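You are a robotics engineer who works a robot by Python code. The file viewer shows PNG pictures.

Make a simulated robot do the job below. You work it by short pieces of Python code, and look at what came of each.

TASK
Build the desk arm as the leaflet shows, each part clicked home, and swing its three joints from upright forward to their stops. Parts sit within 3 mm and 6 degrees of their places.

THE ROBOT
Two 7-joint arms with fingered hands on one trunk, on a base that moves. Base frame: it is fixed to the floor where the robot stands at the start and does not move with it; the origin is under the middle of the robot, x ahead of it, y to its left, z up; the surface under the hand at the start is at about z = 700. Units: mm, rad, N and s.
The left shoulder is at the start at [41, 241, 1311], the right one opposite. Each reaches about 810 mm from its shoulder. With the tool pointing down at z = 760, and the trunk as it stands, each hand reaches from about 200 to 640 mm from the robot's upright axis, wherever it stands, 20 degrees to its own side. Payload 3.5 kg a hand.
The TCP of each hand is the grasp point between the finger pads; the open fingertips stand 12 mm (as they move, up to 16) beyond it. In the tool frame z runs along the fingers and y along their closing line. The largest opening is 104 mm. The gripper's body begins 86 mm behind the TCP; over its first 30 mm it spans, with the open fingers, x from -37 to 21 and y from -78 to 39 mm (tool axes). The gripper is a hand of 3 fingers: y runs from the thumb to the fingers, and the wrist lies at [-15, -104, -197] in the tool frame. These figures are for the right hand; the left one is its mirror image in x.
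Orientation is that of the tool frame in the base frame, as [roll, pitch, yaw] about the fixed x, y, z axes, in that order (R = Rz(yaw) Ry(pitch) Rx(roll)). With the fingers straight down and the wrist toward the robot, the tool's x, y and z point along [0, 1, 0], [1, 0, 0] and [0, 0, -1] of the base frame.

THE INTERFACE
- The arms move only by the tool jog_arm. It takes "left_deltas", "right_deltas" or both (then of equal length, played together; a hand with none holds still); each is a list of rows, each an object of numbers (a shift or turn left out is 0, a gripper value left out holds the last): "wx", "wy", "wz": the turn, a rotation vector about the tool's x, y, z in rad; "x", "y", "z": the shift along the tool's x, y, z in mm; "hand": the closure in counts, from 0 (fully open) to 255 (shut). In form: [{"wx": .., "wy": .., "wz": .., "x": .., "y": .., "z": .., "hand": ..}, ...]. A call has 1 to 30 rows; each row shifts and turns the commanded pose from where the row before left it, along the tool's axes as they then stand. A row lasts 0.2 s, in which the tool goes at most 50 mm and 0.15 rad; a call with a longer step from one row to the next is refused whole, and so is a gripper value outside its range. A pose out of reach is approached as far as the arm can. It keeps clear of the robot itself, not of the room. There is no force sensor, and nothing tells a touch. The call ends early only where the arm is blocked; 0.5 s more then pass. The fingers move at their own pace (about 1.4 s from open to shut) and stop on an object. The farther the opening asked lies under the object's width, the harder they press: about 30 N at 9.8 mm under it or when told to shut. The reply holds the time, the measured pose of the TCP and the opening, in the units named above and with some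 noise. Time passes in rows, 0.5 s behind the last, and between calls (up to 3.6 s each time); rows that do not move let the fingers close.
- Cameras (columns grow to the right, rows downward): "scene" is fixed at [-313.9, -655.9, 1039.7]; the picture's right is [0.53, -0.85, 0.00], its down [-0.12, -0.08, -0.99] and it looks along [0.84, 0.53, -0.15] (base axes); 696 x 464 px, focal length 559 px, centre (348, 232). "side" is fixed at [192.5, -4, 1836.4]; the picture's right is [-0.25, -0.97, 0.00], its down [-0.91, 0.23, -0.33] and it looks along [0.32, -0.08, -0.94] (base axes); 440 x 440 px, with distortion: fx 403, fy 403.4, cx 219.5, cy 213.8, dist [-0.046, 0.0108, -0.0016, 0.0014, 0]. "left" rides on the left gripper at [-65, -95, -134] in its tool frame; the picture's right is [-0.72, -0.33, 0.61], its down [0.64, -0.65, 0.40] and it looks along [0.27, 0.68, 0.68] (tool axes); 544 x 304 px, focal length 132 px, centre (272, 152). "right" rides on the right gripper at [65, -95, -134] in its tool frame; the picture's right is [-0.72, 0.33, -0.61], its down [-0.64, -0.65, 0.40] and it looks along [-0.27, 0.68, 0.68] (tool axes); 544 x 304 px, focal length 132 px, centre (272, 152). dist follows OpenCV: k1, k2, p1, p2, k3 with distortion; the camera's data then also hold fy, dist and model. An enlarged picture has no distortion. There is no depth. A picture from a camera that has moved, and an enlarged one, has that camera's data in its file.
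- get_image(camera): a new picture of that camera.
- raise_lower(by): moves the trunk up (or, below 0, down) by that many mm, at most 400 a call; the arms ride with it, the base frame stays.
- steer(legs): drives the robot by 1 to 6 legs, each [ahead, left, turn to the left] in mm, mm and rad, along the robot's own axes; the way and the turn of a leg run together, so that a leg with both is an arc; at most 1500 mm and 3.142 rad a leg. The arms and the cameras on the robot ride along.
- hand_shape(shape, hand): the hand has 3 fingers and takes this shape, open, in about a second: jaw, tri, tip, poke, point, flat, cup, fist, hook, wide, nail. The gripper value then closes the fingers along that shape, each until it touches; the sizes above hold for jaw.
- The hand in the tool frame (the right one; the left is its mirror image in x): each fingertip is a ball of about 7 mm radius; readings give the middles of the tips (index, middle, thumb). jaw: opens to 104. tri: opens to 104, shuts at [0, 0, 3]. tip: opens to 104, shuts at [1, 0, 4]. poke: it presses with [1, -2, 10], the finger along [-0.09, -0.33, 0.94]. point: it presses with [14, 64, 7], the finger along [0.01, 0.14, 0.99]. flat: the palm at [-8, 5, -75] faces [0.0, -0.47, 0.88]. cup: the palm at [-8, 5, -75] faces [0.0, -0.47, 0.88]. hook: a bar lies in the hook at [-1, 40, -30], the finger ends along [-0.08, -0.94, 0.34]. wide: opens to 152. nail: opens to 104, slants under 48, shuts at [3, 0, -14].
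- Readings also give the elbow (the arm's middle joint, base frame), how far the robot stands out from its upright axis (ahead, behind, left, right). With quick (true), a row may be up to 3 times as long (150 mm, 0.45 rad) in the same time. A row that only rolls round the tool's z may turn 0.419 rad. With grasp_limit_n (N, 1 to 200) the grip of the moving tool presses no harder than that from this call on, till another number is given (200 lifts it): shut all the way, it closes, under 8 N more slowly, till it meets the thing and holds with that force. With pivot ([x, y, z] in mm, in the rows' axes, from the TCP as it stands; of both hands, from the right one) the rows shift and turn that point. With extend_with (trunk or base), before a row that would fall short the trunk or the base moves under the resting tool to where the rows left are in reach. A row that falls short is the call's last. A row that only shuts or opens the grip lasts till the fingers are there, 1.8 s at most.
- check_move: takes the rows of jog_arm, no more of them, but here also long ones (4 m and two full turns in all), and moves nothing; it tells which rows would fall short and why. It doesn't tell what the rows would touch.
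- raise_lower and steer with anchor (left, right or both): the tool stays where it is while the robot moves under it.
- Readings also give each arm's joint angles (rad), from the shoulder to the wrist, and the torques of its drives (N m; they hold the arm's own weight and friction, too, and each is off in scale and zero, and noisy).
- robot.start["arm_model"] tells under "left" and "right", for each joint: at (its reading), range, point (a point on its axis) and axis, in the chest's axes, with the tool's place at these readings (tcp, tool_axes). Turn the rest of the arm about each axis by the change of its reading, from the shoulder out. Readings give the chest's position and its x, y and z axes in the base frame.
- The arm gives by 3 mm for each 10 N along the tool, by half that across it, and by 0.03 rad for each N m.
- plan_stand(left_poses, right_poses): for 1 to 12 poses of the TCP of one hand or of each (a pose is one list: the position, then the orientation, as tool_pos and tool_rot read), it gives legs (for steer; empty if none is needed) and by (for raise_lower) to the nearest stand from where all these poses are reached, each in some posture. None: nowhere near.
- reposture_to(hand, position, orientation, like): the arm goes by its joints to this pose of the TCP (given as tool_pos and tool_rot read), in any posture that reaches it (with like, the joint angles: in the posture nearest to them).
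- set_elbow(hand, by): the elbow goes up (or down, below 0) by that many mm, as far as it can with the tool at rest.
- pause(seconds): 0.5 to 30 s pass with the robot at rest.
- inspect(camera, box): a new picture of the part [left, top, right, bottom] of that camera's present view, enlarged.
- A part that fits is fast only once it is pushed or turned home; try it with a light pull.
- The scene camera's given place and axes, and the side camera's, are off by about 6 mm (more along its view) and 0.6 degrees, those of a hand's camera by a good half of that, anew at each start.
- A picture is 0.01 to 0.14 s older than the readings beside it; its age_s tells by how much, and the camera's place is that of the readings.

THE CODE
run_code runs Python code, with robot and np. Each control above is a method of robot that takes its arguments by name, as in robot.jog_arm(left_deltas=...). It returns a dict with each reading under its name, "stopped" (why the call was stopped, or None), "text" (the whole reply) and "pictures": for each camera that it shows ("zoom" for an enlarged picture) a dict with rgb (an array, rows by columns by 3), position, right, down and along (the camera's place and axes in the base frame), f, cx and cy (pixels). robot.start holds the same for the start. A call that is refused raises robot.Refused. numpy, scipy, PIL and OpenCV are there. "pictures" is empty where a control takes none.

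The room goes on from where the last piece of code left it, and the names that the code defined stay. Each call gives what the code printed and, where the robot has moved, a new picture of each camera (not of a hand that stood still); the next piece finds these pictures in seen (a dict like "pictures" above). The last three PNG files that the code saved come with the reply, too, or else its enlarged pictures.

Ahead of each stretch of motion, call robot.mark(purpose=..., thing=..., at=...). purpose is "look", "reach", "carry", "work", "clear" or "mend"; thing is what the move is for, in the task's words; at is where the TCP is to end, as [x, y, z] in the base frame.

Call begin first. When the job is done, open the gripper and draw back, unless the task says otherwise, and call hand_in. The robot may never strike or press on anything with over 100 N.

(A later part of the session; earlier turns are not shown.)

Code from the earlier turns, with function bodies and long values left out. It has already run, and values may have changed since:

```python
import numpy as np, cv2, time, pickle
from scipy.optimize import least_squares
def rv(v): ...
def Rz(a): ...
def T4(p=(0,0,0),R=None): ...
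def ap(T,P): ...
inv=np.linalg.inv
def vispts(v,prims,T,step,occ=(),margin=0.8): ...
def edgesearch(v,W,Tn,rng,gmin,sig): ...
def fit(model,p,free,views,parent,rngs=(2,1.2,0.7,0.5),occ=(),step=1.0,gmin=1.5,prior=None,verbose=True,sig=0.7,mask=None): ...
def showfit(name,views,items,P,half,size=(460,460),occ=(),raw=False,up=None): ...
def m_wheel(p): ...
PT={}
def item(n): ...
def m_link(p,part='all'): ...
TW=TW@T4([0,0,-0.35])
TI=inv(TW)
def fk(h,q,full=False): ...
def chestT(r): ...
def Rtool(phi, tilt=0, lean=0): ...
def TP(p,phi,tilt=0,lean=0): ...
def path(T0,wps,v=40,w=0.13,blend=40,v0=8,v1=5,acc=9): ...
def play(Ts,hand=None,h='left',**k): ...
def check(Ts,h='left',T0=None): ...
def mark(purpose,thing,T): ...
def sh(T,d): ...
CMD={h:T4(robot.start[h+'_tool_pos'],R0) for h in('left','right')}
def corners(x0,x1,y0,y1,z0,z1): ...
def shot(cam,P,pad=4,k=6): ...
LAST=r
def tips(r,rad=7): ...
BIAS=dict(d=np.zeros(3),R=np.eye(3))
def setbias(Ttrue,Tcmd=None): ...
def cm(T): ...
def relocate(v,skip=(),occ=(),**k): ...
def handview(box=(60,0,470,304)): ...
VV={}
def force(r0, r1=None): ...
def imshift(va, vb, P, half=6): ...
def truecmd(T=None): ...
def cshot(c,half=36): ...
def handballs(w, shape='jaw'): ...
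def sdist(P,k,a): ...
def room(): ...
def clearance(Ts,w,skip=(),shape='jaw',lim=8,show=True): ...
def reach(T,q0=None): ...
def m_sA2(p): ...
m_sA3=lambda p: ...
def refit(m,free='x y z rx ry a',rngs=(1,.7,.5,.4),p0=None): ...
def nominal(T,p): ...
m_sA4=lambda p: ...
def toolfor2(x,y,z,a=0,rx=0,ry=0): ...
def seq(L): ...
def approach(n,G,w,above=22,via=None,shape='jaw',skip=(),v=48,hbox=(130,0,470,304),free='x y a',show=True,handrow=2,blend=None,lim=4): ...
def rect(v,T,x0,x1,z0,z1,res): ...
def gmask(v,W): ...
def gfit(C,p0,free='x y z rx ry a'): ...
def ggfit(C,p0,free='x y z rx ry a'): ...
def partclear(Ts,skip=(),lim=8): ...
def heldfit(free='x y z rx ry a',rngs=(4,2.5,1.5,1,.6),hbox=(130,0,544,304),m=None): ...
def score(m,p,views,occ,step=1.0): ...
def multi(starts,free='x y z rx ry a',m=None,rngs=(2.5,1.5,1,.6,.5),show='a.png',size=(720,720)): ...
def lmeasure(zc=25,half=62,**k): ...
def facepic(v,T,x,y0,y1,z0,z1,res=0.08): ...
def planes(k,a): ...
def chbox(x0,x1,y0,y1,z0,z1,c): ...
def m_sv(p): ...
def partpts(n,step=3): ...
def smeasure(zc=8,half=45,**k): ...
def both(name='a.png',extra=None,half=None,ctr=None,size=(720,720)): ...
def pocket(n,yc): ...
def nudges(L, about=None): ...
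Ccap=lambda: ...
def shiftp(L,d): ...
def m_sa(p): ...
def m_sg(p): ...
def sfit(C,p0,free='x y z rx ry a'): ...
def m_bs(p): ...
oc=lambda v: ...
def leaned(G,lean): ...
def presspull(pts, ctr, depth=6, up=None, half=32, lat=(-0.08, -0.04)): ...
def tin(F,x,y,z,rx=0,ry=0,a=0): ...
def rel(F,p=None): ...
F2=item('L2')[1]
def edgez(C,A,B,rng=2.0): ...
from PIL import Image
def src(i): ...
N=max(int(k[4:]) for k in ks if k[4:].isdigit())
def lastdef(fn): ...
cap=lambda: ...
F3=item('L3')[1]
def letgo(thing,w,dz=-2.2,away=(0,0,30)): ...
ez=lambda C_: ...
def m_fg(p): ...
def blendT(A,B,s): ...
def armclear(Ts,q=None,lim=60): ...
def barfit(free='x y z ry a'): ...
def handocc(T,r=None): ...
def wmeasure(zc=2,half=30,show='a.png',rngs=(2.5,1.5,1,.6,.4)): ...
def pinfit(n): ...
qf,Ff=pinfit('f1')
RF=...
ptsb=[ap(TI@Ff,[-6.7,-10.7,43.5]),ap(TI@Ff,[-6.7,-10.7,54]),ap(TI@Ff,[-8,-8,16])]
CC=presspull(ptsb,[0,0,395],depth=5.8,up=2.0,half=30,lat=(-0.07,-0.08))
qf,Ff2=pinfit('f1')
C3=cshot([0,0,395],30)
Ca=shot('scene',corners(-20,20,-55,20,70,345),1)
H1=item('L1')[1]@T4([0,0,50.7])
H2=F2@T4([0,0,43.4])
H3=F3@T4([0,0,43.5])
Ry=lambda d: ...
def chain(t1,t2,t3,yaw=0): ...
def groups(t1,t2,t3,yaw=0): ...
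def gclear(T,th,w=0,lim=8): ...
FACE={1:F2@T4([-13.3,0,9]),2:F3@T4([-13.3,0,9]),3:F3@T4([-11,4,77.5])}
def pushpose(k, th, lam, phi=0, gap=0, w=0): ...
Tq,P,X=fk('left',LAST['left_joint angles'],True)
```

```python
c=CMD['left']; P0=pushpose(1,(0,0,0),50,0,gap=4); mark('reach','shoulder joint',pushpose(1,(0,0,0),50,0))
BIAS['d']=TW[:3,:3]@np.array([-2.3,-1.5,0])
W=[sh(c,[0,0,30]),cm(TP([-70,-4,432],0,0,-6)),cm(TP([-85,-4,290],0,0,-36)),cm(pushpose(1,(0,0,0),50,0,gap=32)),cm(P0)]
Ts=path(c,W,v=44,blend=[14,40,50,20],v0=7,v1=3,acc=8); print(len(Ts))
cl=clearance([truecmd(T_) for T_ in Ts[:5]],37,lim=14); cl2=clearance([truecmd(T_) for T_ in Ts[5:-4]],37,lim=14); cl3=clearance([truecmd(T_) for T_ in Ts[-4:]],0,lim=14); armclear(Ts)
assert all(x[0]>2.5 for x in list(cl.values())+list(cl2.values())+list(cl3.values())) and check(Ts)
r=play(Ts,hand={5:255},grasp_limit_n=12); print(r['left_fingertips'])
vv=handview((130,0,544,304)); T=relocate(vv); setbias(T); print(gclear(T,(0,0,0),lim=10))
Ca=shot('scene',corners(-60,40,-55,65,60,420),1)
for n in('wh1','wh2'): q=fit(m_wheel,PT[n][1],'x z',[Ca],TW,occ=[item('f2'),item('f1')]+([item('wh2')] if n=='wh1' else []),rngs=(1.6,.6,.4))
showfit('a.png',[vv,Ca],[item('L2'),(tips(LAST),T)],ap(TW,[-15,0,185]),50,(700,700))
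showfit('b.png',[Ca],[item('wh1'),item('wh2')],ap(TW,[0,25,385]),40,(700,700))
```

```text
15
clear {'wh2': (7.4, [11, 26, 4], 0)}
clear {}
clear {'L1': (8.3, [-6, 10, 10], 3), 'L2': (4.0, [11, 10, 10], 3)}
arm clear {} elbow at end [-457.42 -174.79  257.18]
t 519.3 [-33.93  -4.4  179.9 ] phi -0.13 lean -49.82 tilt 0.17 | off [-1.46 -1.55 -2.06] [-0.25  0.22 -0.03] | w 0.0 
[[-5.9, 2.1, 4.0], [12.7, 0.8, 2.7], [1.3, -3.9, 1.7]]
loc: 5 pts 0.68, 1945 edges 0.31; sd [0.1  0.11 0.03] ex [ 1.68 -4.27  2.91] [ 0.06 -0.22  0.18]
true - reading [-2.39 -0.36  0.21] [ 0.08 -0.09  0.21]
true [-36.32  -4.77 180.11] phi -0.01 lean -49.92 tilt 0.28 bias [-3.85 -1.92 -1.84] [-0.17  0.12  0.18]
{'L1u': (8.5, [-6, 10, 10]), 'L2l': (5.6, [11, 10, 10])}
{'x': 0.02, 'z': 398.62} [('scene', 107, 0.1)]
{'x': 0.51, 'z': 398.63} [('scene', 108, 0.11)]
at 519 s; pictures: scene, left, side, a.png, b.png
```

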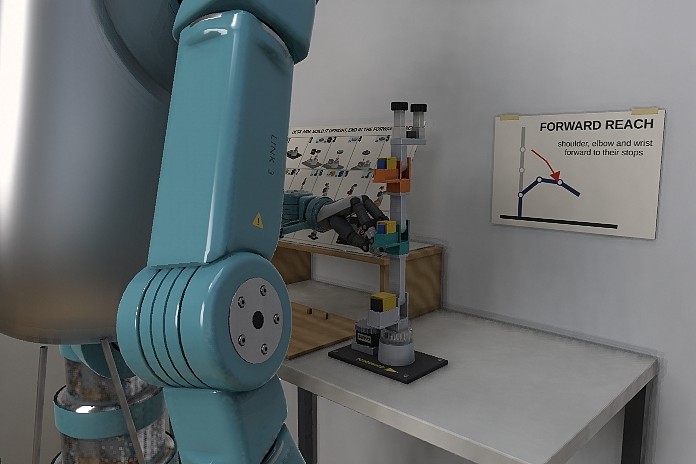

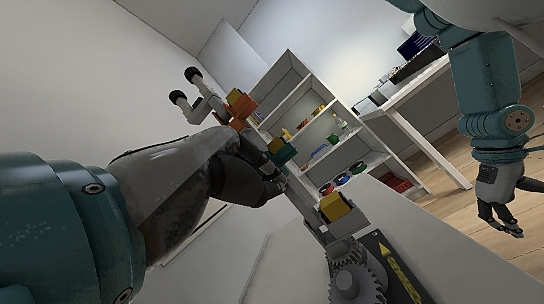

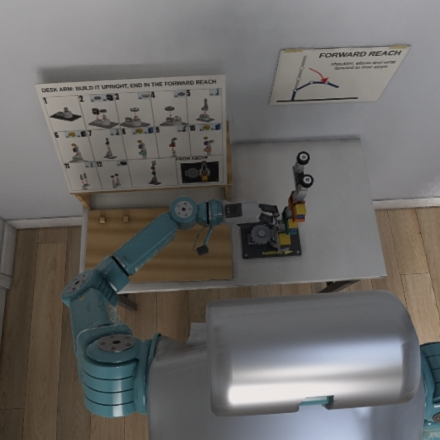

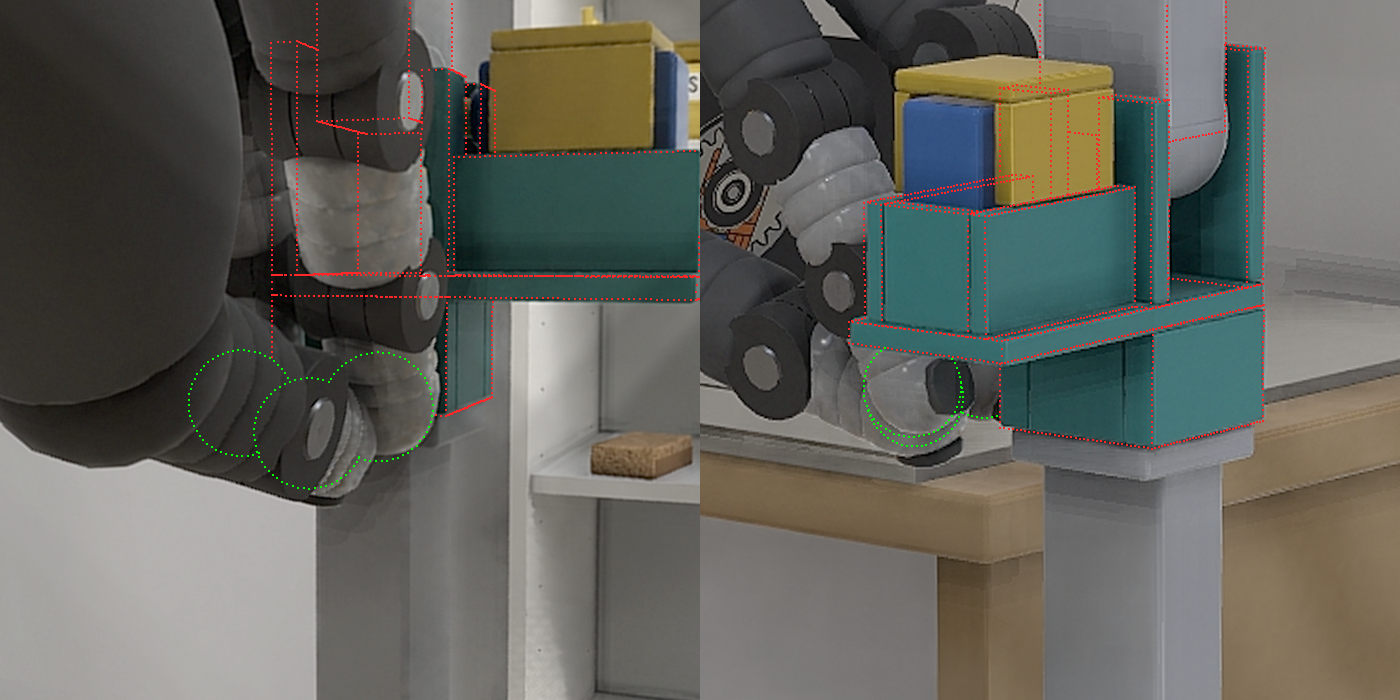

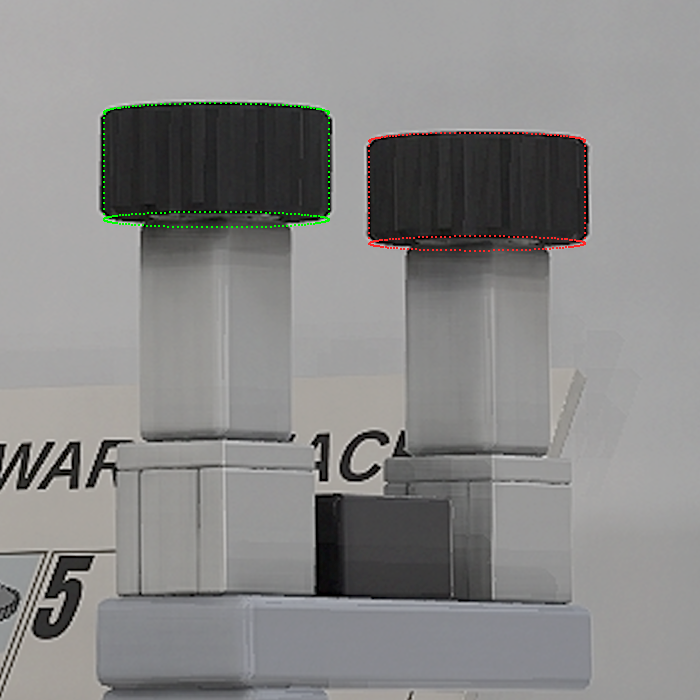

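```python
WW=-9; RF=LAST; lam1=lambda t:50-0.4*t
def pp(k,th,lam,phi=0,gap=0): return pushpose(k,th,lam,phi,gap,w=WW)
def sweep(wps,v=7,**k):
    Ts=path(CMD['left'],[cm(T_) for T_ in wps],v=v,w=0.08,blend=k.pop('blend',1.5),v0=3,v1=1.5,acc=2.5); assert check(Ts); return play(Ts,**k)
def m_grp(g):
    # outline of one rigid group, in the frame of its hinge
    names={1:('L1u','L2l','c2'),2:('L2u','L3l','c1'),3:('L3u','f1','f2','wh1','wh2')}[g]; return names
def angles(th0,show='a.png',yaw=0,ctr=None,half=None,rngs=(5,3,2,1.2,.7,.5),free=(0,1,2),cams=('scene',)):
    G=groups(*th0,yaw); Pw=np.vstack([ap(TI,G[n][1][:3,3])[None] for n in G]+[ap(TI,ap(G['wh1'][1],[0,0,12]))[None],ap(TI,ap(G['wh2'][1],[0,0,12]))[None]])
    lo,hi=Pw.min(0)-35,Pw.max(0)+35; vs=[shot(cm_,corners(lo[0],hi[0],-60,70,max(lo[2],40),hi[2]),1) for cm_ in cams]; x=np.r_[th0,yaw].astype(float); ho=[handocc(truecmd())]; idxs=list(free)
    names=[n for g in(1,2,3) for n in m_grp(g)]
    for rng in rngs:
        G=groups(*x); D=[]
        for v in vs:
            for n in names:
                W,Tn,cn,ok,I=vispts(v,G[n][0],G[n][1],1.0,ho+[G[k] for k in G if k!=n]); i=np.where(ok)[0]
                if len(i)<3: continue
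                q,nn,w,g,pxmm=edgesearch(v,W[i],Tn[i],rng,1.5,0.7); D.append((v,n,ap(inv(G[n][1]),W[i][g]),q[g],nn[g],w[g],pxmm))
        def res(y,det=False):
            xx=x.copy(); xx[idxs]=y; Gx=groups(*xx); R=[((v.proj(ap(Gx[n][1],P))-q)*nn).sum(1)/pxmm*(1 if det else w) for v,n,P,q,nn,w,pxmm in D if len(P)]
            return np.concatenate(R)
        s=least_squares(res,x[idxs],loss='cauchy',f_scale=max(.2,rng*.3),max_nfev=10); x[idxs]=s.x
    print('angles',np.round(x,2),'resid %.2f'%np.median(abs(res(s.x,True)))); G=groups(*x)
    if show: showfit(show,vs,[G[n] for n in names],ap(TW,(lo+hi)/2 if ctr is None else ctr),half or max(hi[0]-lo[0],hi[2]-lo[2])/2,(900,900),occ=ho)
    VV['av']=vs; return x
mark('work','shoulder joint',pp(1,(50,0,0),30))
sweep([pp(1,(t,0,0),lam1(t)) for t in range(0,13,3)],v=5); print('F',force(RF))
TH=angles((11,0,0.3))
```

```text
t 521.2 [ -9.57  -2.44 188.9 ] phi 0.12 lean -45.13 tilt -0.23 | off [-3.28 -0.27 -1.91] [-0.34  0.2   0.13] | w 0.0 
F [ 6.76  2.33 -0.89]
angles [ 9.79 -0.12 -0.41  0.  ] resid 0.15
at 521 s; pictures: scene, left, side, a.png
```

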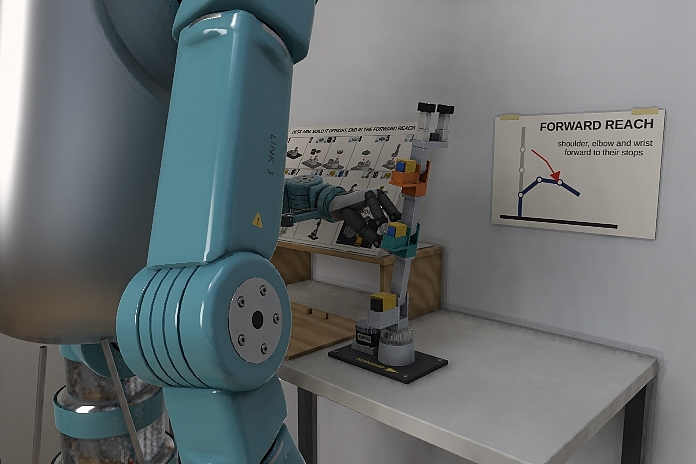

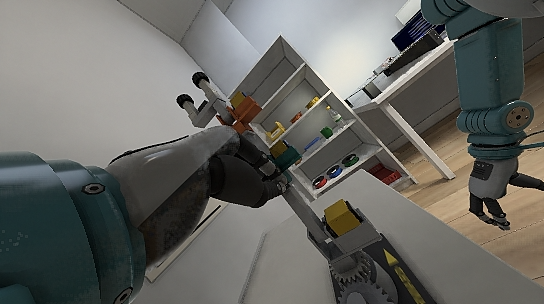

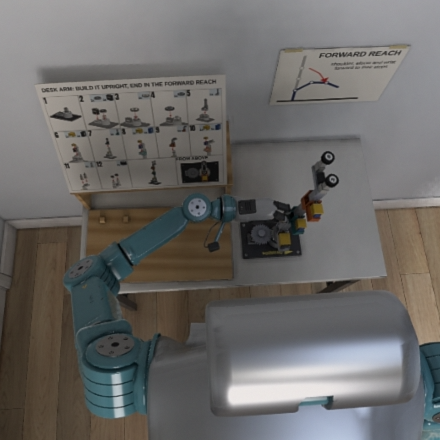

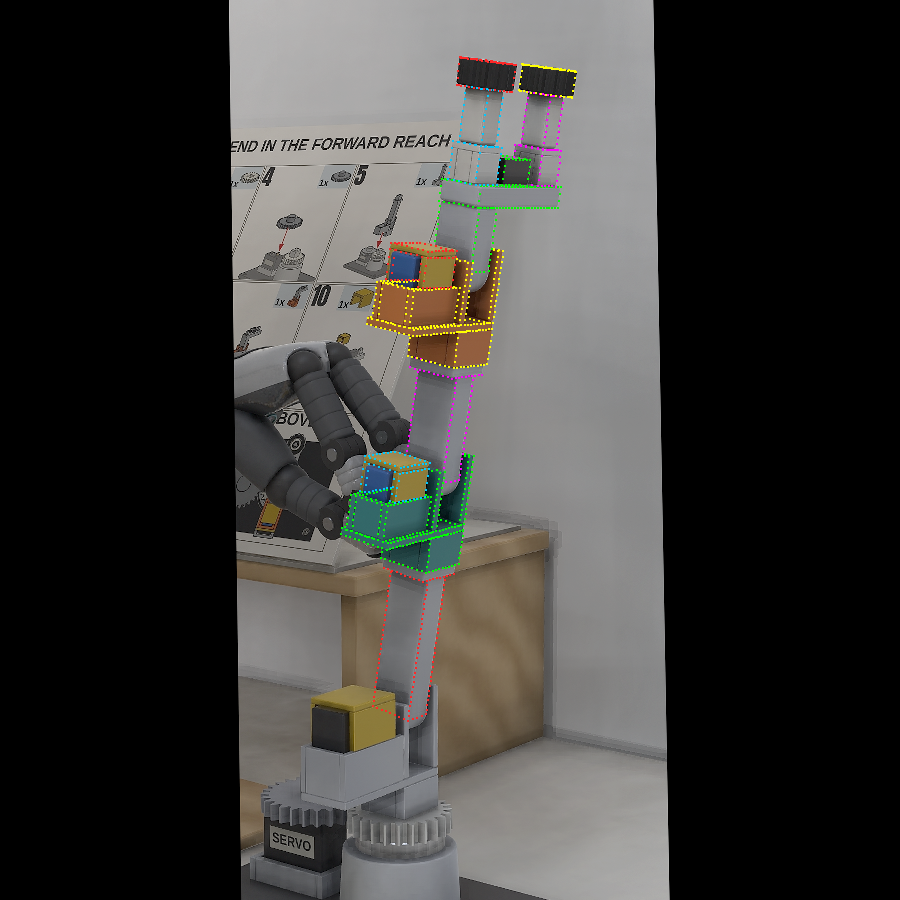

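```python
R1=LAST
sweep([pp(1,(t,0,0),lam1(t)) for t in range(15,47,3)],v=7); print('F',force(R1))
TH=angles((43,0,0))
```

```text
t 523.5 [ 38.91  -2.62 178.7 ] phi -0.18 lean -32.00 tilt 0.13 | off [-3.1  -0.83 -2.13] [-0.06  0.12  0.07] | w 0.0 
F [ 2.58  2.93 -1.25]
angles [44.09 -0.53 -0.22  0.  ] resid 0.18
at 524 s; pictures: scene, left, side, a.png
```

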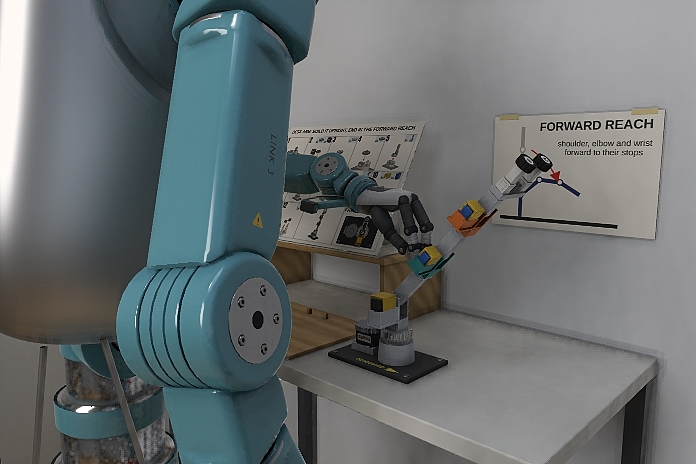

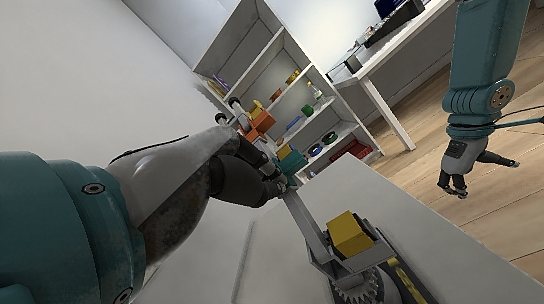

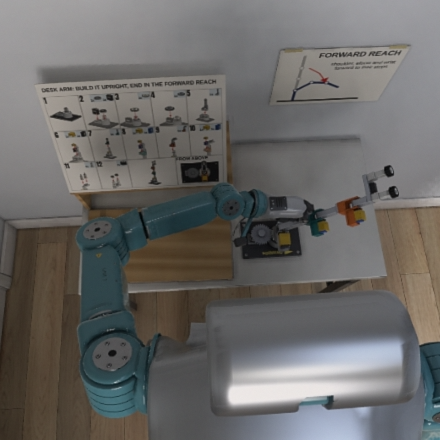

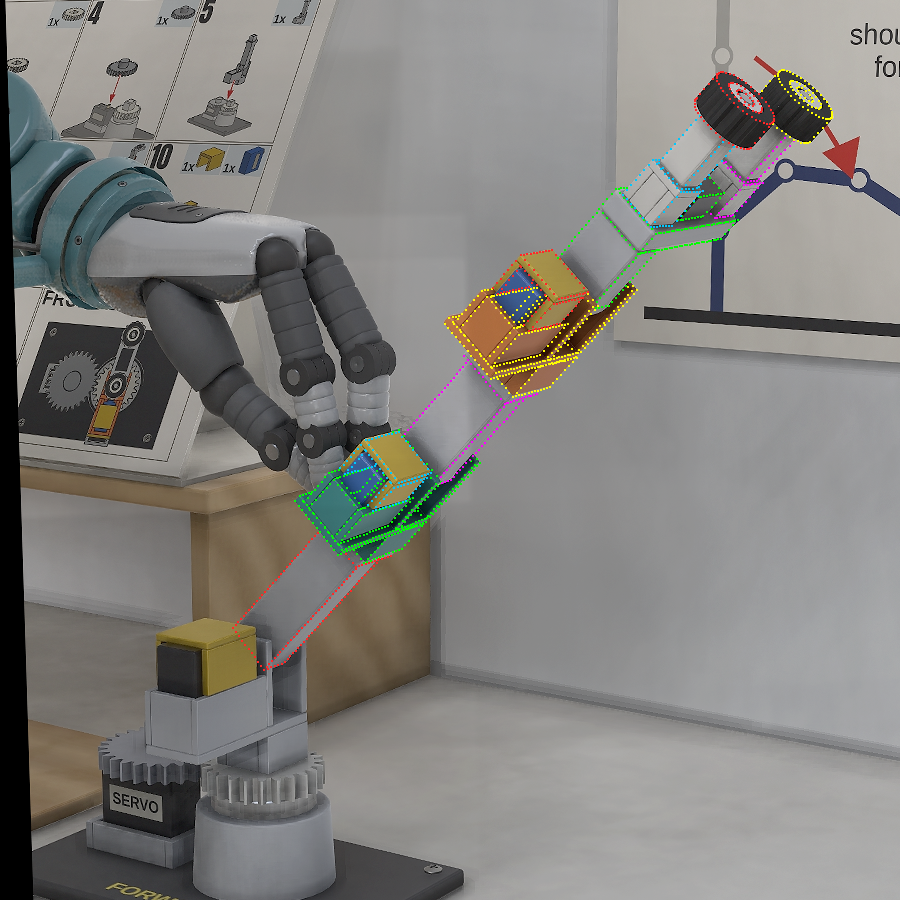

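```python
R1=LAST; tc=45
for tn in(52,54.5,57,59.5,62):
    sweep([pp(1,(t,0,0),lam1(t)) for t in np.linspace(tc,tn,4)[1:]],v=3); tc=tn; F=force(R1); print('F',F)
    TH=angles((min(tc-1,TH[0]+5),-0.4,-0.2),rngs=(8,5,3,2,1.2,.7,.5))
    if tc-TH[0]>3 or np.linalg.norm(F)>9: break
```

```text
t 524.8 [ 47.97  -2.12 173.2 ] phi -0.16 lean -29.20 tilt -0.13 | off [-3.26 -0.51 -2.15] [-0.29  0.13 -0.04] | w 0.0 
F [ 5.85  2.28 -2.5 ]
angles [50.55 -0.43 -0.81  0.  ] resid 0.17
t 525.6 [ 49.67  -1.4  174.5 ] phi -0.08 lean -28.22 tilt 0.06 | off [-4.72  0.15  1.36] [-0.12  0.1   0.13] | w 0.0 
F [ 8.67  3.92 -5.93]
angles [50.57  2.68  3.88  0.  ] resid 0.21
at 526 s; pictures: scene, left, side, a.png
```

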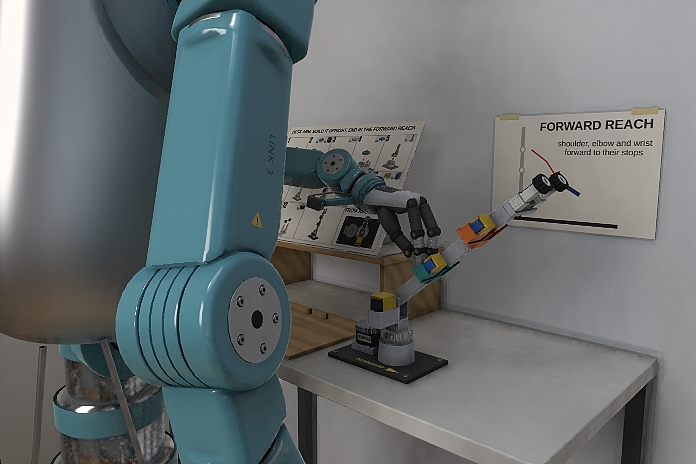

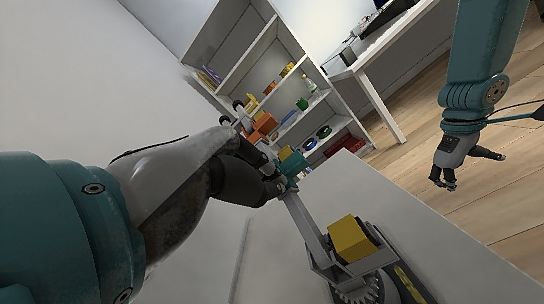

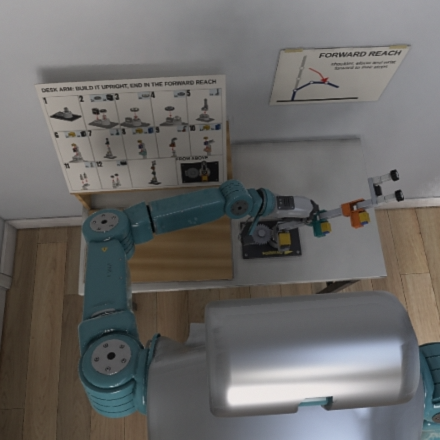

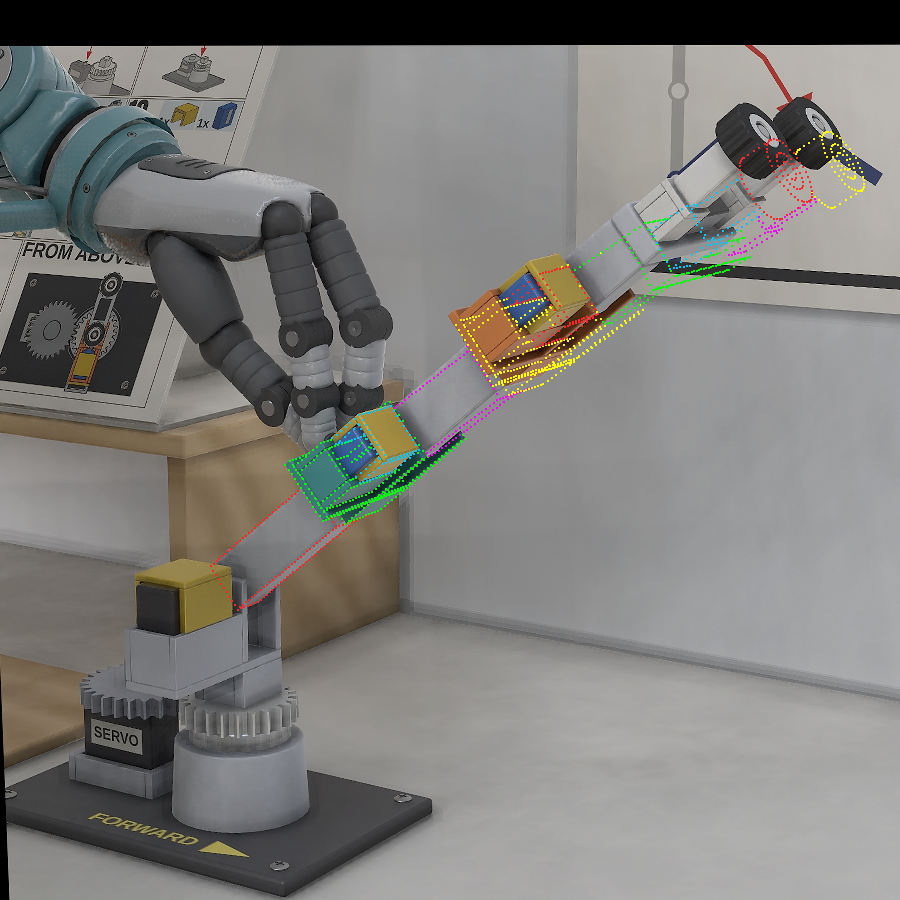

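```python
TH=angles((50.5,-0.4,-0.6),show=None,rngs=(2,1.2,.7,.5)); t1=50.4
lam2=lambda t:30-0.1*t; ph2=lambda t:t*0.3
mark('reach','elbow joint',pp(2,(t1,0,0),30))
W=[pp(1,(t1,0,0),29,gap=17),pp(2,(t1,0,0),30,gap=18),pp(2,(t1,0,0),30,gap=3)]
Ts=path(CMD['left'],[cm(T_) for T_ in W],v=24,blend=[14,14],v0=5,v1=3,acc=6); print(len(Ts),[min([x[0] for x in gclear(truecmd(T_),(t1,0,0),w=WW,lim=30).values()]) for T_ in Ts])
W2=[pp(2,(t1,t,0),lam2(t),ph2(t)) for t in range(0,43,3)]; print([gclear(W2[i],(t1,3*i,0),w=WW,lim=4) for i in(0,7,14)])
assert check(Ts+[cm(T_) for T_ in W2]); play(Ts); R1=LAST
mark('work','elbow joint',pp(2,(t1,48,0),25,14))
sweep(W2,v=6); print('F',force(R1)); tc=42
TH=angles((t1,40.5,-0.5),rngs=(4,3,2,1.2,.7,.5))
```

```text
angles [50.58 -0.44 -0.16  0.  ] resid 0.19
9 [1.4, 13.8, 17.3, 17.6, 19.9, 18.5, 15.3, 7.8, 3.0]
[{'L2u': (3.5, [0, -6, 10]), 'L3l': (-0.0, [11, 6, 10])}, {'L2u': (3.0, [0, -6, 10]), 'L3l': (0.0, [0, -6, 10])}, {'L3l': (0.0, [0, -6, 10])}]
t 527.7 [119.35  -1.23 237.9 ] phi -0.05 lean -29.66 tilt 0.00 | off [-3.34 -0.51 -3.26] [-0.17  0.47  0.13] | w 0.0 
t 530.2 [156.24   2.29 201.5 ] phi 12.58 lean -25.87 tilt -0.19 | off [-2.83 -0.72 -2.64] [-0.32  0.02  0.08] | w 0.0 
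F [ 5.49 -0.7  -3.33]
angles [50.67 40.31  0.01  0.  ] resid 0.18
at 530 s; pictures: scene, left, side, a.png
```

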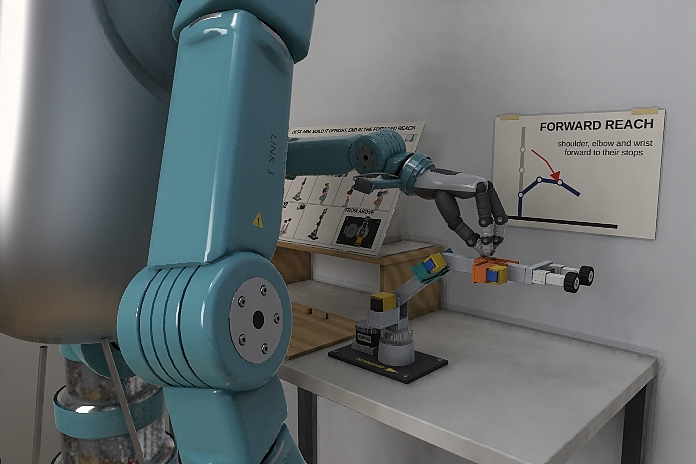

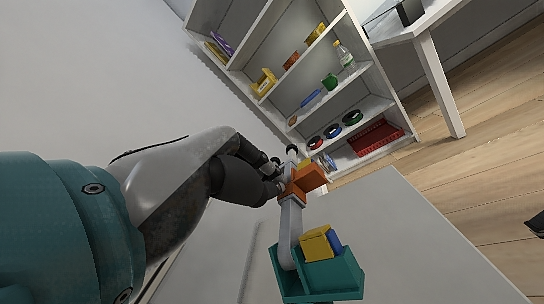

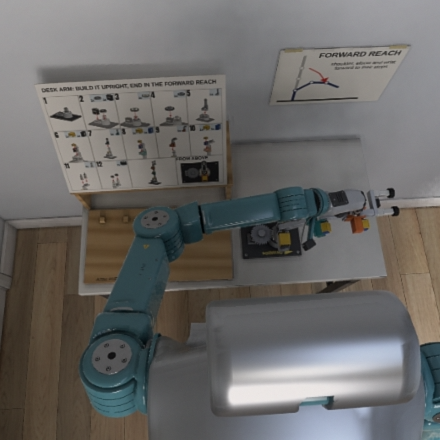

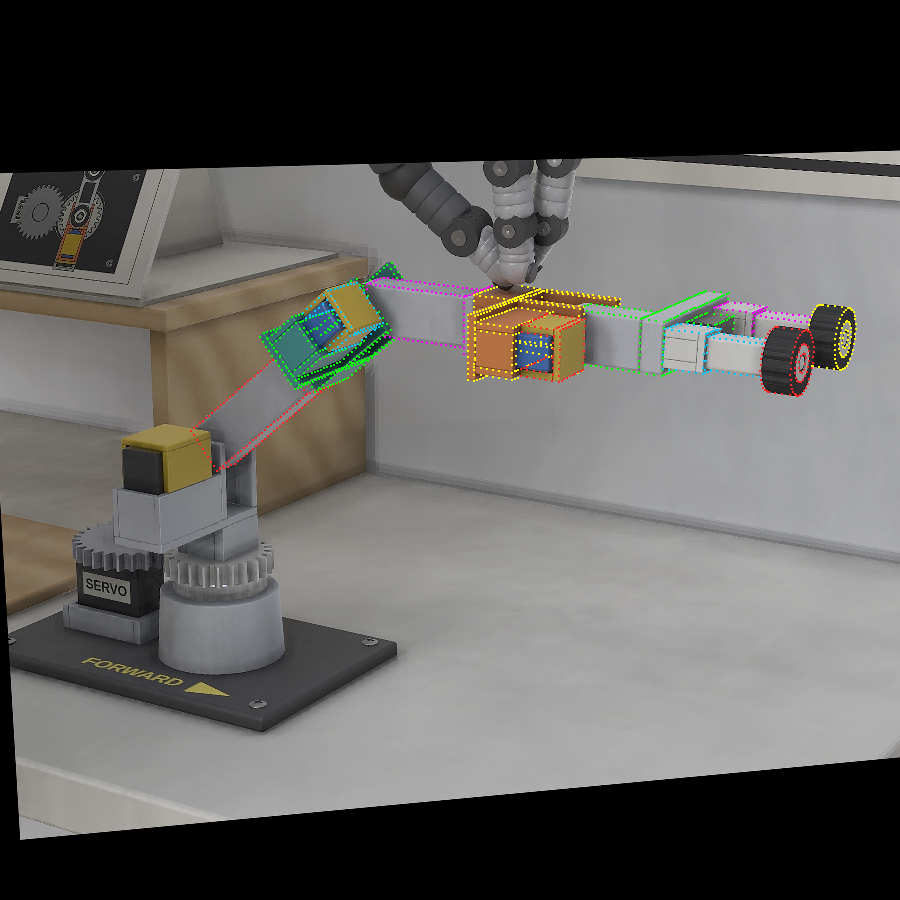

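```python
R1=LAST
def best(k,lo,hi,show='a.png'):
    # coarse search of joint k between lo and hi by edge support, then a fine fit
    th=list(TH[:3]); th[k]=(lo+hi)/2; G=groups(*th); Pw=np.vstack([ap(TI,ap(G[n][1],[0,0,10]))[None] for n in G if n not in('L1l','sB','cB')]); a,b=Pw.min(0)-40,Pw.max(0)+40
    v=shot('scene',corners(a[0],b[0],-60,70,a[2],b[2]),1); out=[]
    for t in np.arange(lo,hi+.01,0.5):
        th[k]=t; G=groups(*th); s=0
        for n in('wh1','wh2','f1','L3u'):
            W,Tn,cn,ok,I=vispts(v,G[n][0],G[n][1],1.5,[G[m] for m in('wh1','wh2','f1','f2','L3u') if m!=n]); i=np.where(ok)[0]
            q,nn,w,g,pxmm=edgesearch(v,W[i],Tn[i],0.8,1.5,0.7); s+=w[g].sum()
        out.append((s,t))
    th[k]=max(out)[1]; return angles(th,show=show,rngs=(1.5,1,.7,.5))
for tn in(47.5,50,52.5,55,57.5):
    sweep([pp(2,(t1,t,0),lam2(t),ph2(t)) for t in np.linspace(tc,tn,4)[1:]],v=3); tc=tn; F=force(R1); print('F',F)
    TH=best(1,TH[1]-1,tc)
    if tc-TH[1]>3.6 or np.linalg.norm(F)>7: break
```

```text
t 531.0 [159.27   2.97 197.  ] phi 14.13 lean -25.47 tilt 0.06 | off [-1.56 -0.37 -0.92] [-0.06 -0.08  0.09] | w 0.0 
F [ 1.27  0.86 -2.49]
angles [50.68 43.98  0.04  0.  ] resid 0.19
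t 531.6 [158.46   2.92 196.6 ] phi 14.84 lean -25.24 tilt -0.25 | off [-2.94 -0.57  1.57] [-0.33 -0.17 -0.09] | w 0.0 
F [ 1.12 -0.41 -4.44]
angles [50.73 44.44  0.08  0.  ] resid 0.20
at 532 s; pictures: scene, left, side, a.png
```

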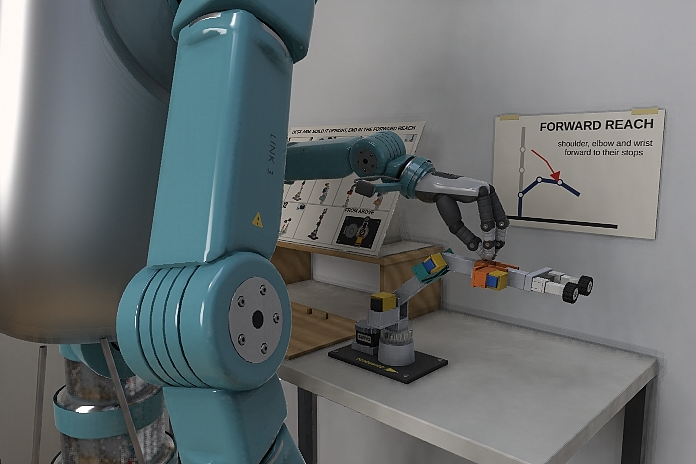

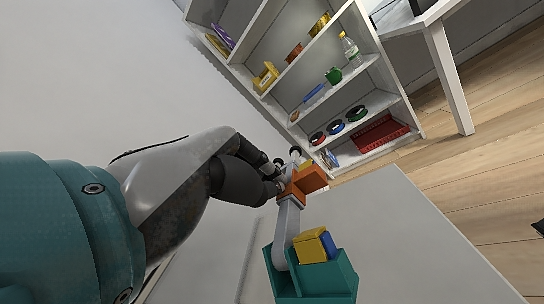

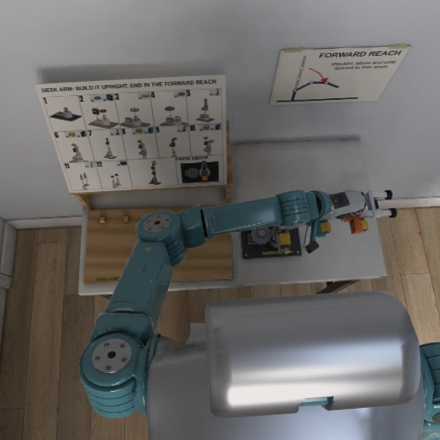

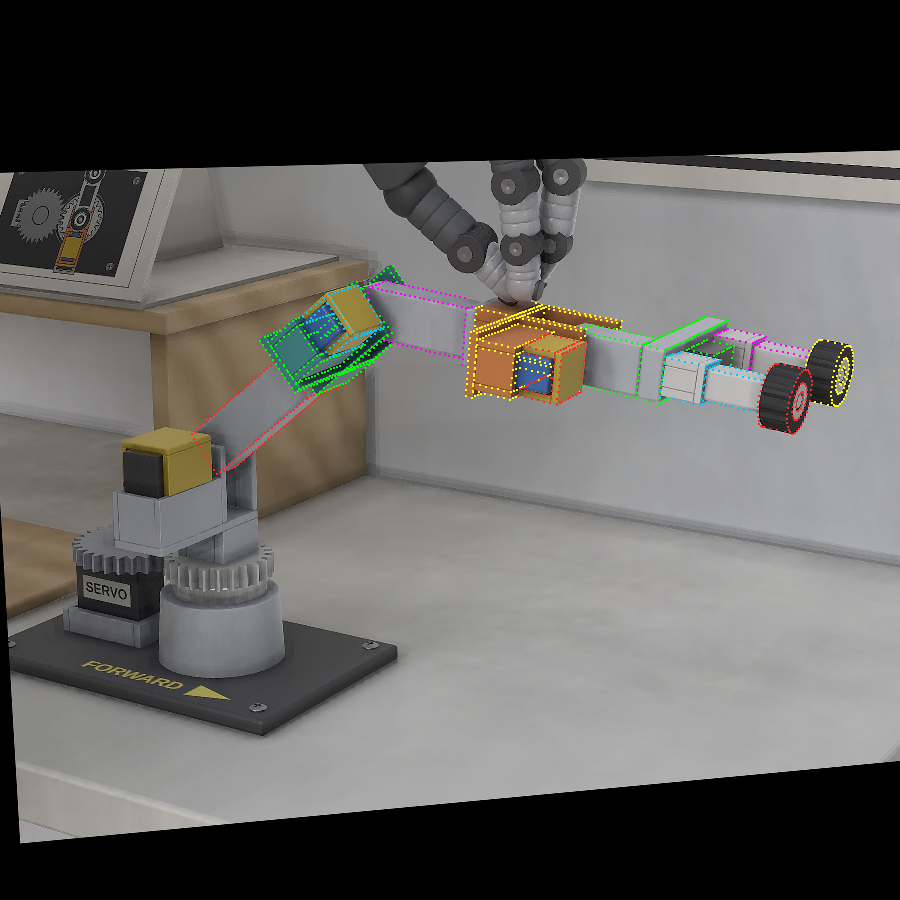

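```python
t1,t2=50.65,44.3; FACE[3]=F3@T4([-11,2,76.5]); lam3=lambda t:27-0.15*t; ph3=lambda t:25+t*0.4
W=[pp(2,(t1,t2,0),25,15,gap=15),pp(3,(t1,t2,0),27,25,gap=19),pp(3,(t1,t2,0),27,25,gap=3)]
Ts=path(CMD['left'],[cm(T_) for T_ in W],v=24,blend=[13,14],v0=5,v1=3,acc=6); print(len(Ts),[min([x[0] for x in gclear(truecmd(T_),(t1,t2,0),w=WW,lim=30).values()]) for T_ in Ts])
W3=[pp(3,(t1,t2,t),lam3(t),ph3(t)) for t in range(0,46,3)]
for i in(0,5,8,11,15): print(3*i,gclear(W3[i],(t1,t2,3*i),w=WW,lim=5),reach(cm(W3[i])))
print(check(Ts+[cm(T_) for T_ in W3]))
Ps=shot('scene',corners(180,640,330,350,150,520),0) if False else None
r=robot.inspect(camera='side',box=[262,36,420,112]); Image.fromarray(r['pictures']['zoom']['rgb']).save('a.png')
z=r['pictures']['zoom']; print({k:z[k] for k in z if k!='rgb'},z['rgb'].shape)
```

```text
8 [1.3, 12.6, 17.8, 18.1, 18.7, 14.9, 7.5, 3.0]
0 {'L3u': (0.0, [0, -6, 10])} (0.15, array([ 1.1 , -0.25, -1.45,  1.19,  0.33, -0.58,  0.68]))
15 {'L3u': (0.0, [0, -6, 10]), 'f1': (5.0, [0, -6, 10])} (0.09, array([ 1.09, -0.31, -1.47,  1.15,  0.21, -0.68,  0.82]))
24 {'L3u': (-0.0, [0, -6, 10]), 'f1': (4.3, [0, -6, 10])} (0.06, array([ 1.08, -0.34, -1.49,  1.12,  0.17, -0.74,  0.9 ]))
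33 {'L3l': (4.2, [0, -16, -28]), 'c1': (3.5, [0, -16, -28]), 'L3u': (0.0, [0, -6, 10]), 'f1': (3.7, [0, -6, 10])} (0.03, array([ 1.08, -0.37, -1.5 ,  1.09,  0.13, -0.79,  0.97]))
45 {'L3l': (0.7, [0, -17, -38]), 'b1': (3.1, [0, -16, -28]), 'c1': (-1.4, [0, -17, -38]), 'L3u': (-0.1, [0, -9, -8]), 'f1': (3.5, [0, -6, 10])} (-0.13, array([ 1.07, -0.4 , -1.52,  1.04,  0.09, -0.86,  1.04]))
True
{'position': array([ 192.5,   -4. , 1836.4]), 'right': array([-0.25, -0.97,  0.  ]), 'down': array([-0.91,  0.23, -0.33]), 'along': array([ 0.32, -0.08, -0.94]), 'f': 1101.8, 'cx': -116.4, 'cy': 605.5, 'age_s': 0.082} (440, 440, 3)
at 532 s; pictures: scene, side, a.png
```

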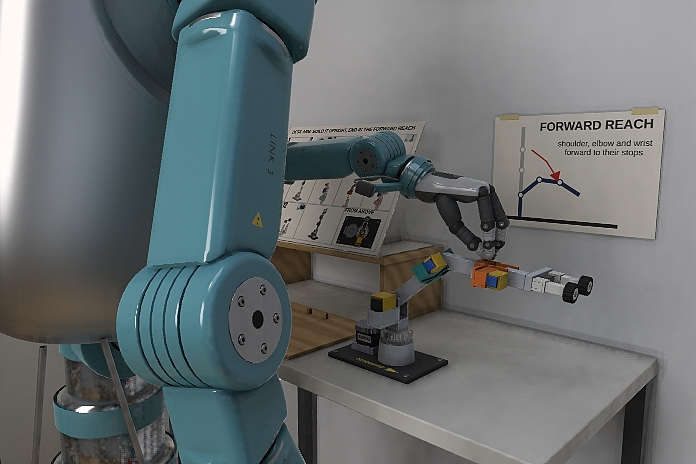

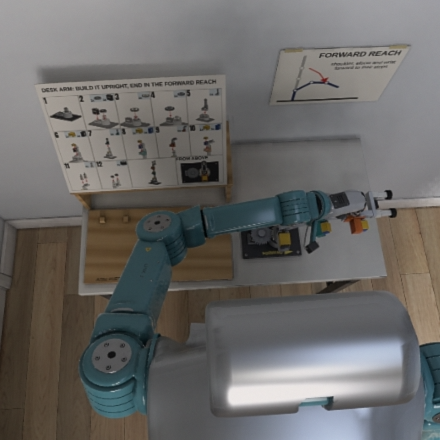

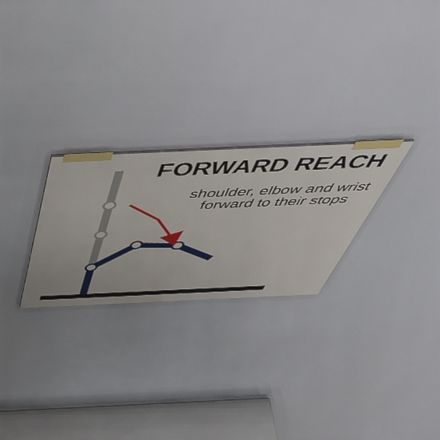

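```python
def onwall(z,uv,yw=345):
    d=z['right']*(uv[0]-z['cx'])/z['f']+z['down']*(uv[1]-z['cy'])/z['f']+z['along']; o=ap(TI,z['position']); d=TW[:3,:3].T@d; return o+d*(yw-o[1])/d[1]
r=robot.inspect(camera='scene',box=[495,118,600,232]); z=r['pictures']['zoom']; Image.fromarray(z['rgb']).save('a.png'); zs=z
z0={'position':np.array([192.5,-4,1836.4]),'right':np.array([-0.25,-0.97,0]),'down':np.array([-0.91,0.23,-0.33]),'along':np.array([0.32,-0.08,-0.94]),'f':1101.8,'cx':-116.4,'cy':605.5}
Q=[onwall(z0,u) for u in((91,267),(136,245),(177,245),(211,257))]; U=onwall(z0,(110,205))-Q[0]
print('poster',np.degrees(np.arctan2(U[0],U[2])),[round(np.degrees(np.arctan2(b[0]-a[0],b[2]-a[2])),1) for a,b in zip(Q,Q[1:])])
for phi in(0,12,25):
    for lam in(12,20,27):
        T_=pp(3,(t1,t2,30),lam,phi); print(phi,lam,gclear(T_,(t1,t2,30),w=WW,lim=6),reach(cm(T_)))
```

```text
poster 0.8038834664150973 [np.float64(51.3), np.float64(94.9), np.float64(118.9)]
0 12 {'L3l': (5.6, [0, -14, -19]), 'L3u': (0.0, [0, -6, 10]), 'f1': (4.9, [0, -6, 10])} (-0.93, array([ 1.31, -0.4 , -1.48,  0.56,  1.65, -0.67, -0.68]))
0 20 {'L3l': (2.6, [0, -14, -19]), 'L3u': (0.0, [0, -6, 10]), 'f1': (4.2, [0, -6, 10])} (-0.09, array([ 1.24, -0.4 , -1.46,  0.68,  1.71, -0.56, -0.78]))
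0 27 {'L3l': (-1.0, [0, -16, -28]), 'L3u': (0.0, [0, -6, 10]), 'f1': (3.6, [0, -6, 10])} (0.05, array([ 1.16, -0.35, -1.4 ,  0.75,  1.79, -0.49, -0.94]))
12 12 {'L3u': (0.0, [0, -6, 10]), 'f1': (4.8, [0, -6, 10])} (-0.33, array([ 1.29, -0.4 , -1.52,  0.77,  1.21, -0.6 , -0.09]))
12 20 {'L3l': (5.3, [0, -14, -19]), 'L3u': (0.0, [0, -6, 10]), 'f1': (4.2, [0, -6, 10])} (0.06, array([ 1.2 , -0.34, -1.47,  0.91,  1.07, -0.49, -0.05]))
12 27 {'L3l': (1.3, [0, -16, -28]), 'L3u': (0.0, [0, -6, 10]), 'f1': (3.6, [0, -6, 10])} (0.12, array([ 1.14, -0.28, -1.47,  0.98,  1.01, -0.36, -0.05]))
25 12 {'L3u': (-0.0, [0, -6, 10]), 'f1': (4.8, [0, -6, 10])} (-0.22, array([ 1.25, -0.4 , -1.52,  0.9 ,  0.76, -0.69,  0.45]))
25 20 {'L3l': (4.8, [0, -16, -28]), 'L3u': (0.0, [0, -6, 10]), 'f1': (4.2, [0, -6, 10])} (0.06, array([ 1.14, -0.34, -1.48,  1.04,  0.51, -0.61,  0.56]))
25 27 {'L3l': (0.5, [0, -16, -28]), 'c1': (4.3, [0, -16, -28]), 'L3u': (0.0, [0, -6, 10]), 'f1': (3.7, [0, -6, 10])} (0.12, array([ 1.06, -0.28, -1.46,  1.11,  0.3 , -0.52,  0.67]))
at 532 s; pictures: a.png
```

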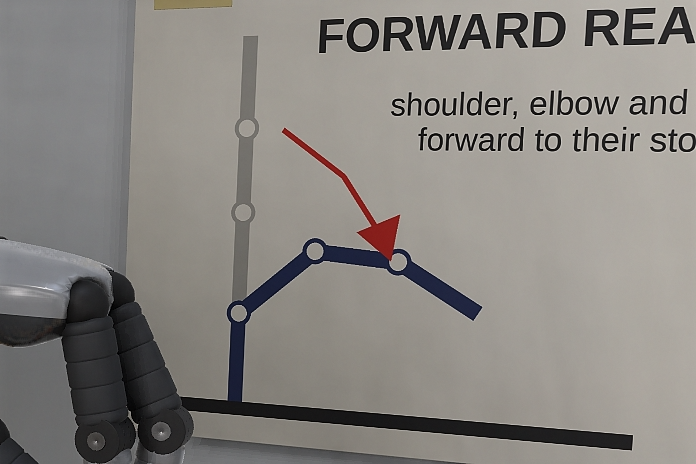

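```python
lam3=lambda t:25-0.1*t; ph3=lambda t:20+t*0.15
W=[pp(2,(t1,t2,0),25,15,gap=15),pp(3,(t1,t2,0),25,20,gap=19),pp(3,(t1,t2,0),25,20,gap=3)]
Ts=path(CMD['left'],[cm(T_) for T_ in W],v=24,blend=[13,14],v0=5,v1=3,acc=6)
W3=[pp(3,(t1,t2,t),lam3(t),ph3(t)) for t in range(0,40,3)]; assert check(Ts+[cm(T_) for T_ in W3])
mark('reach','wrist joint',W3[0]); play(Ts); R1=LAST
TH=angles((t1,t2,0),show=None,rngs=(2,1.2,.7,.5))
mark('work','wrist joint',pp(3,(t1,t2,25),lam3(25),ph3(25)))
sweep(W3[:9],v=4); tc=24; print('F',force(R1)); TH=best(2,12,27)
```

```text
t 533.5 [225.54   7.17 192.8 ] phi 19.75 lean -25.07 tilt 0.06 | off [-2.05  0.35 -2.98] [-0.09  0.08 -0.04] | w 0.0 
angles [50.66 44.4   0.05  0.  ] resid 0.18
t 535.1 [229.68   5.21 173.1 ] phi 23.21 lean -22.67 tilt -0.00 | off [-2.12 -2.27 -3.64] [-0.15  0.06 -0.21] | w 0.0 
F [ 0.5  -0.34 -2.21]
angles [50.66 44.52 19.53  0.  ] resid 0.19
at 535 s; pictures: scene, left, side, a.png
```

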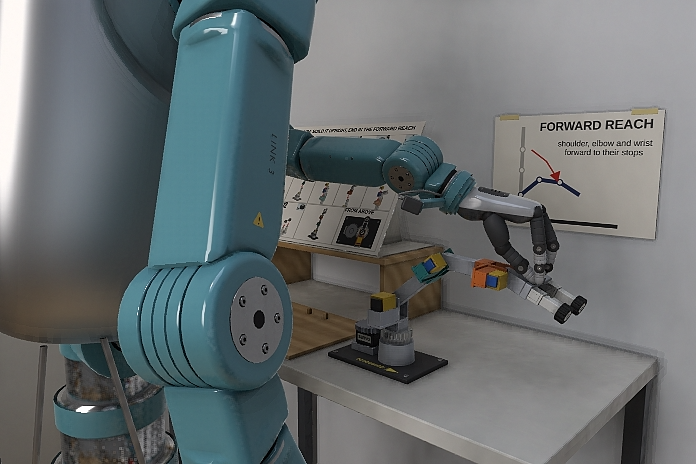

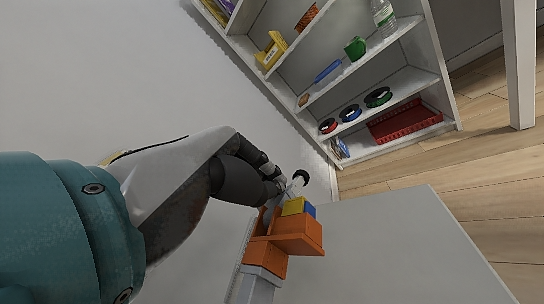

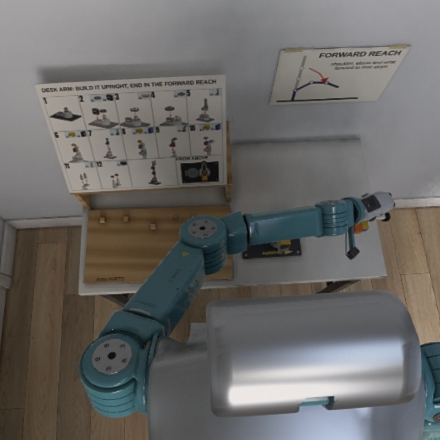

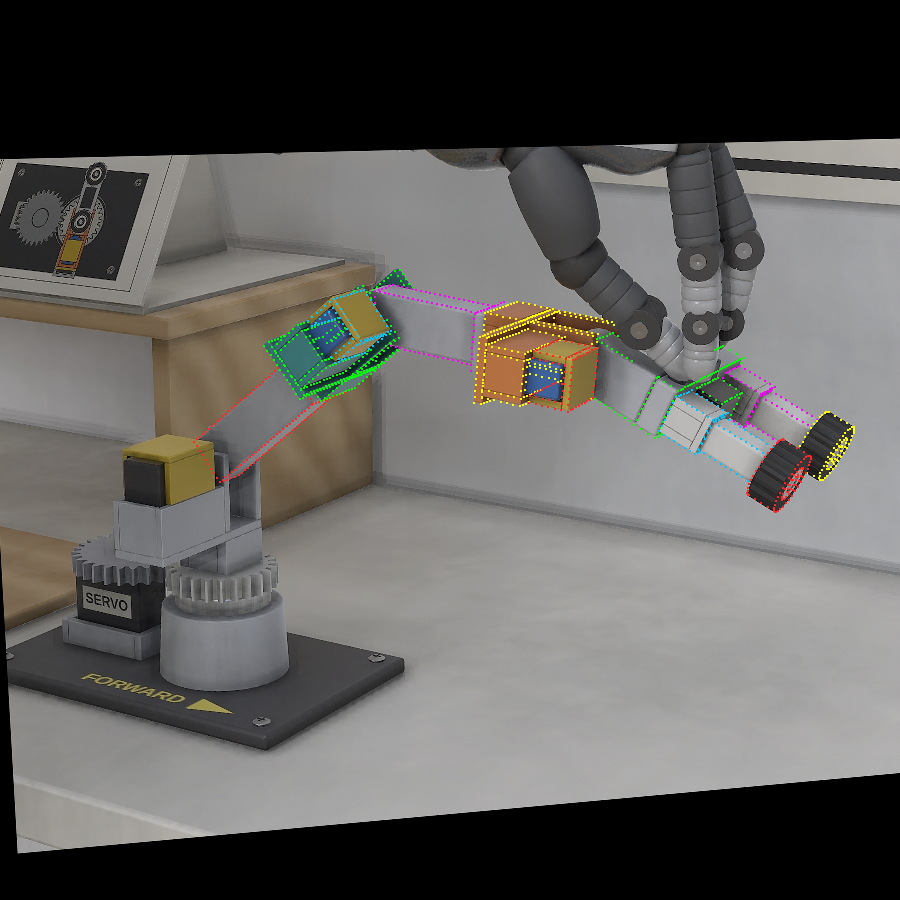

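```python
R1=LAST; prev=TH[2]
for g in(-4.2,-6.2,-8.0):
    sweep([pp(3,(t1,t2,25),lam3(25),ph3(25),gap=g)],v=2); F=force(R1); print('F',F)
    TH=best(2,TH[2]-1,TH[2]+8)
    if TH[2]-prev<0.8 or np.linalg.norm(F)>6: break
    prev=TH[2]
```

```text
t 535.9 [228.37   7.3  170.5 ] phi 23.78 lean -22.61 tilt 0.00 | off [-1.39 -0.18 -1.86] [-0.13  0.03  0.22] | w 0.0 
F [-1.6   0.69  0.2 ]
angles [50.65 44.53 25.01  0.  ] resid 0.19
t 536.4 [228.02   8.05 170.  ] phi 23.67 lean -22.72 tilt 0.00 | off [-0.74  0.58 -0.63] [-0.08 -0.08  0.1 ] | w 0.0 
F [-5.69 -1.18  0.1 ]
angles [50.67 44.53 25.04  0.  ] resid 0.18
at 536 s; pictures: scene, left, side, a.png
```

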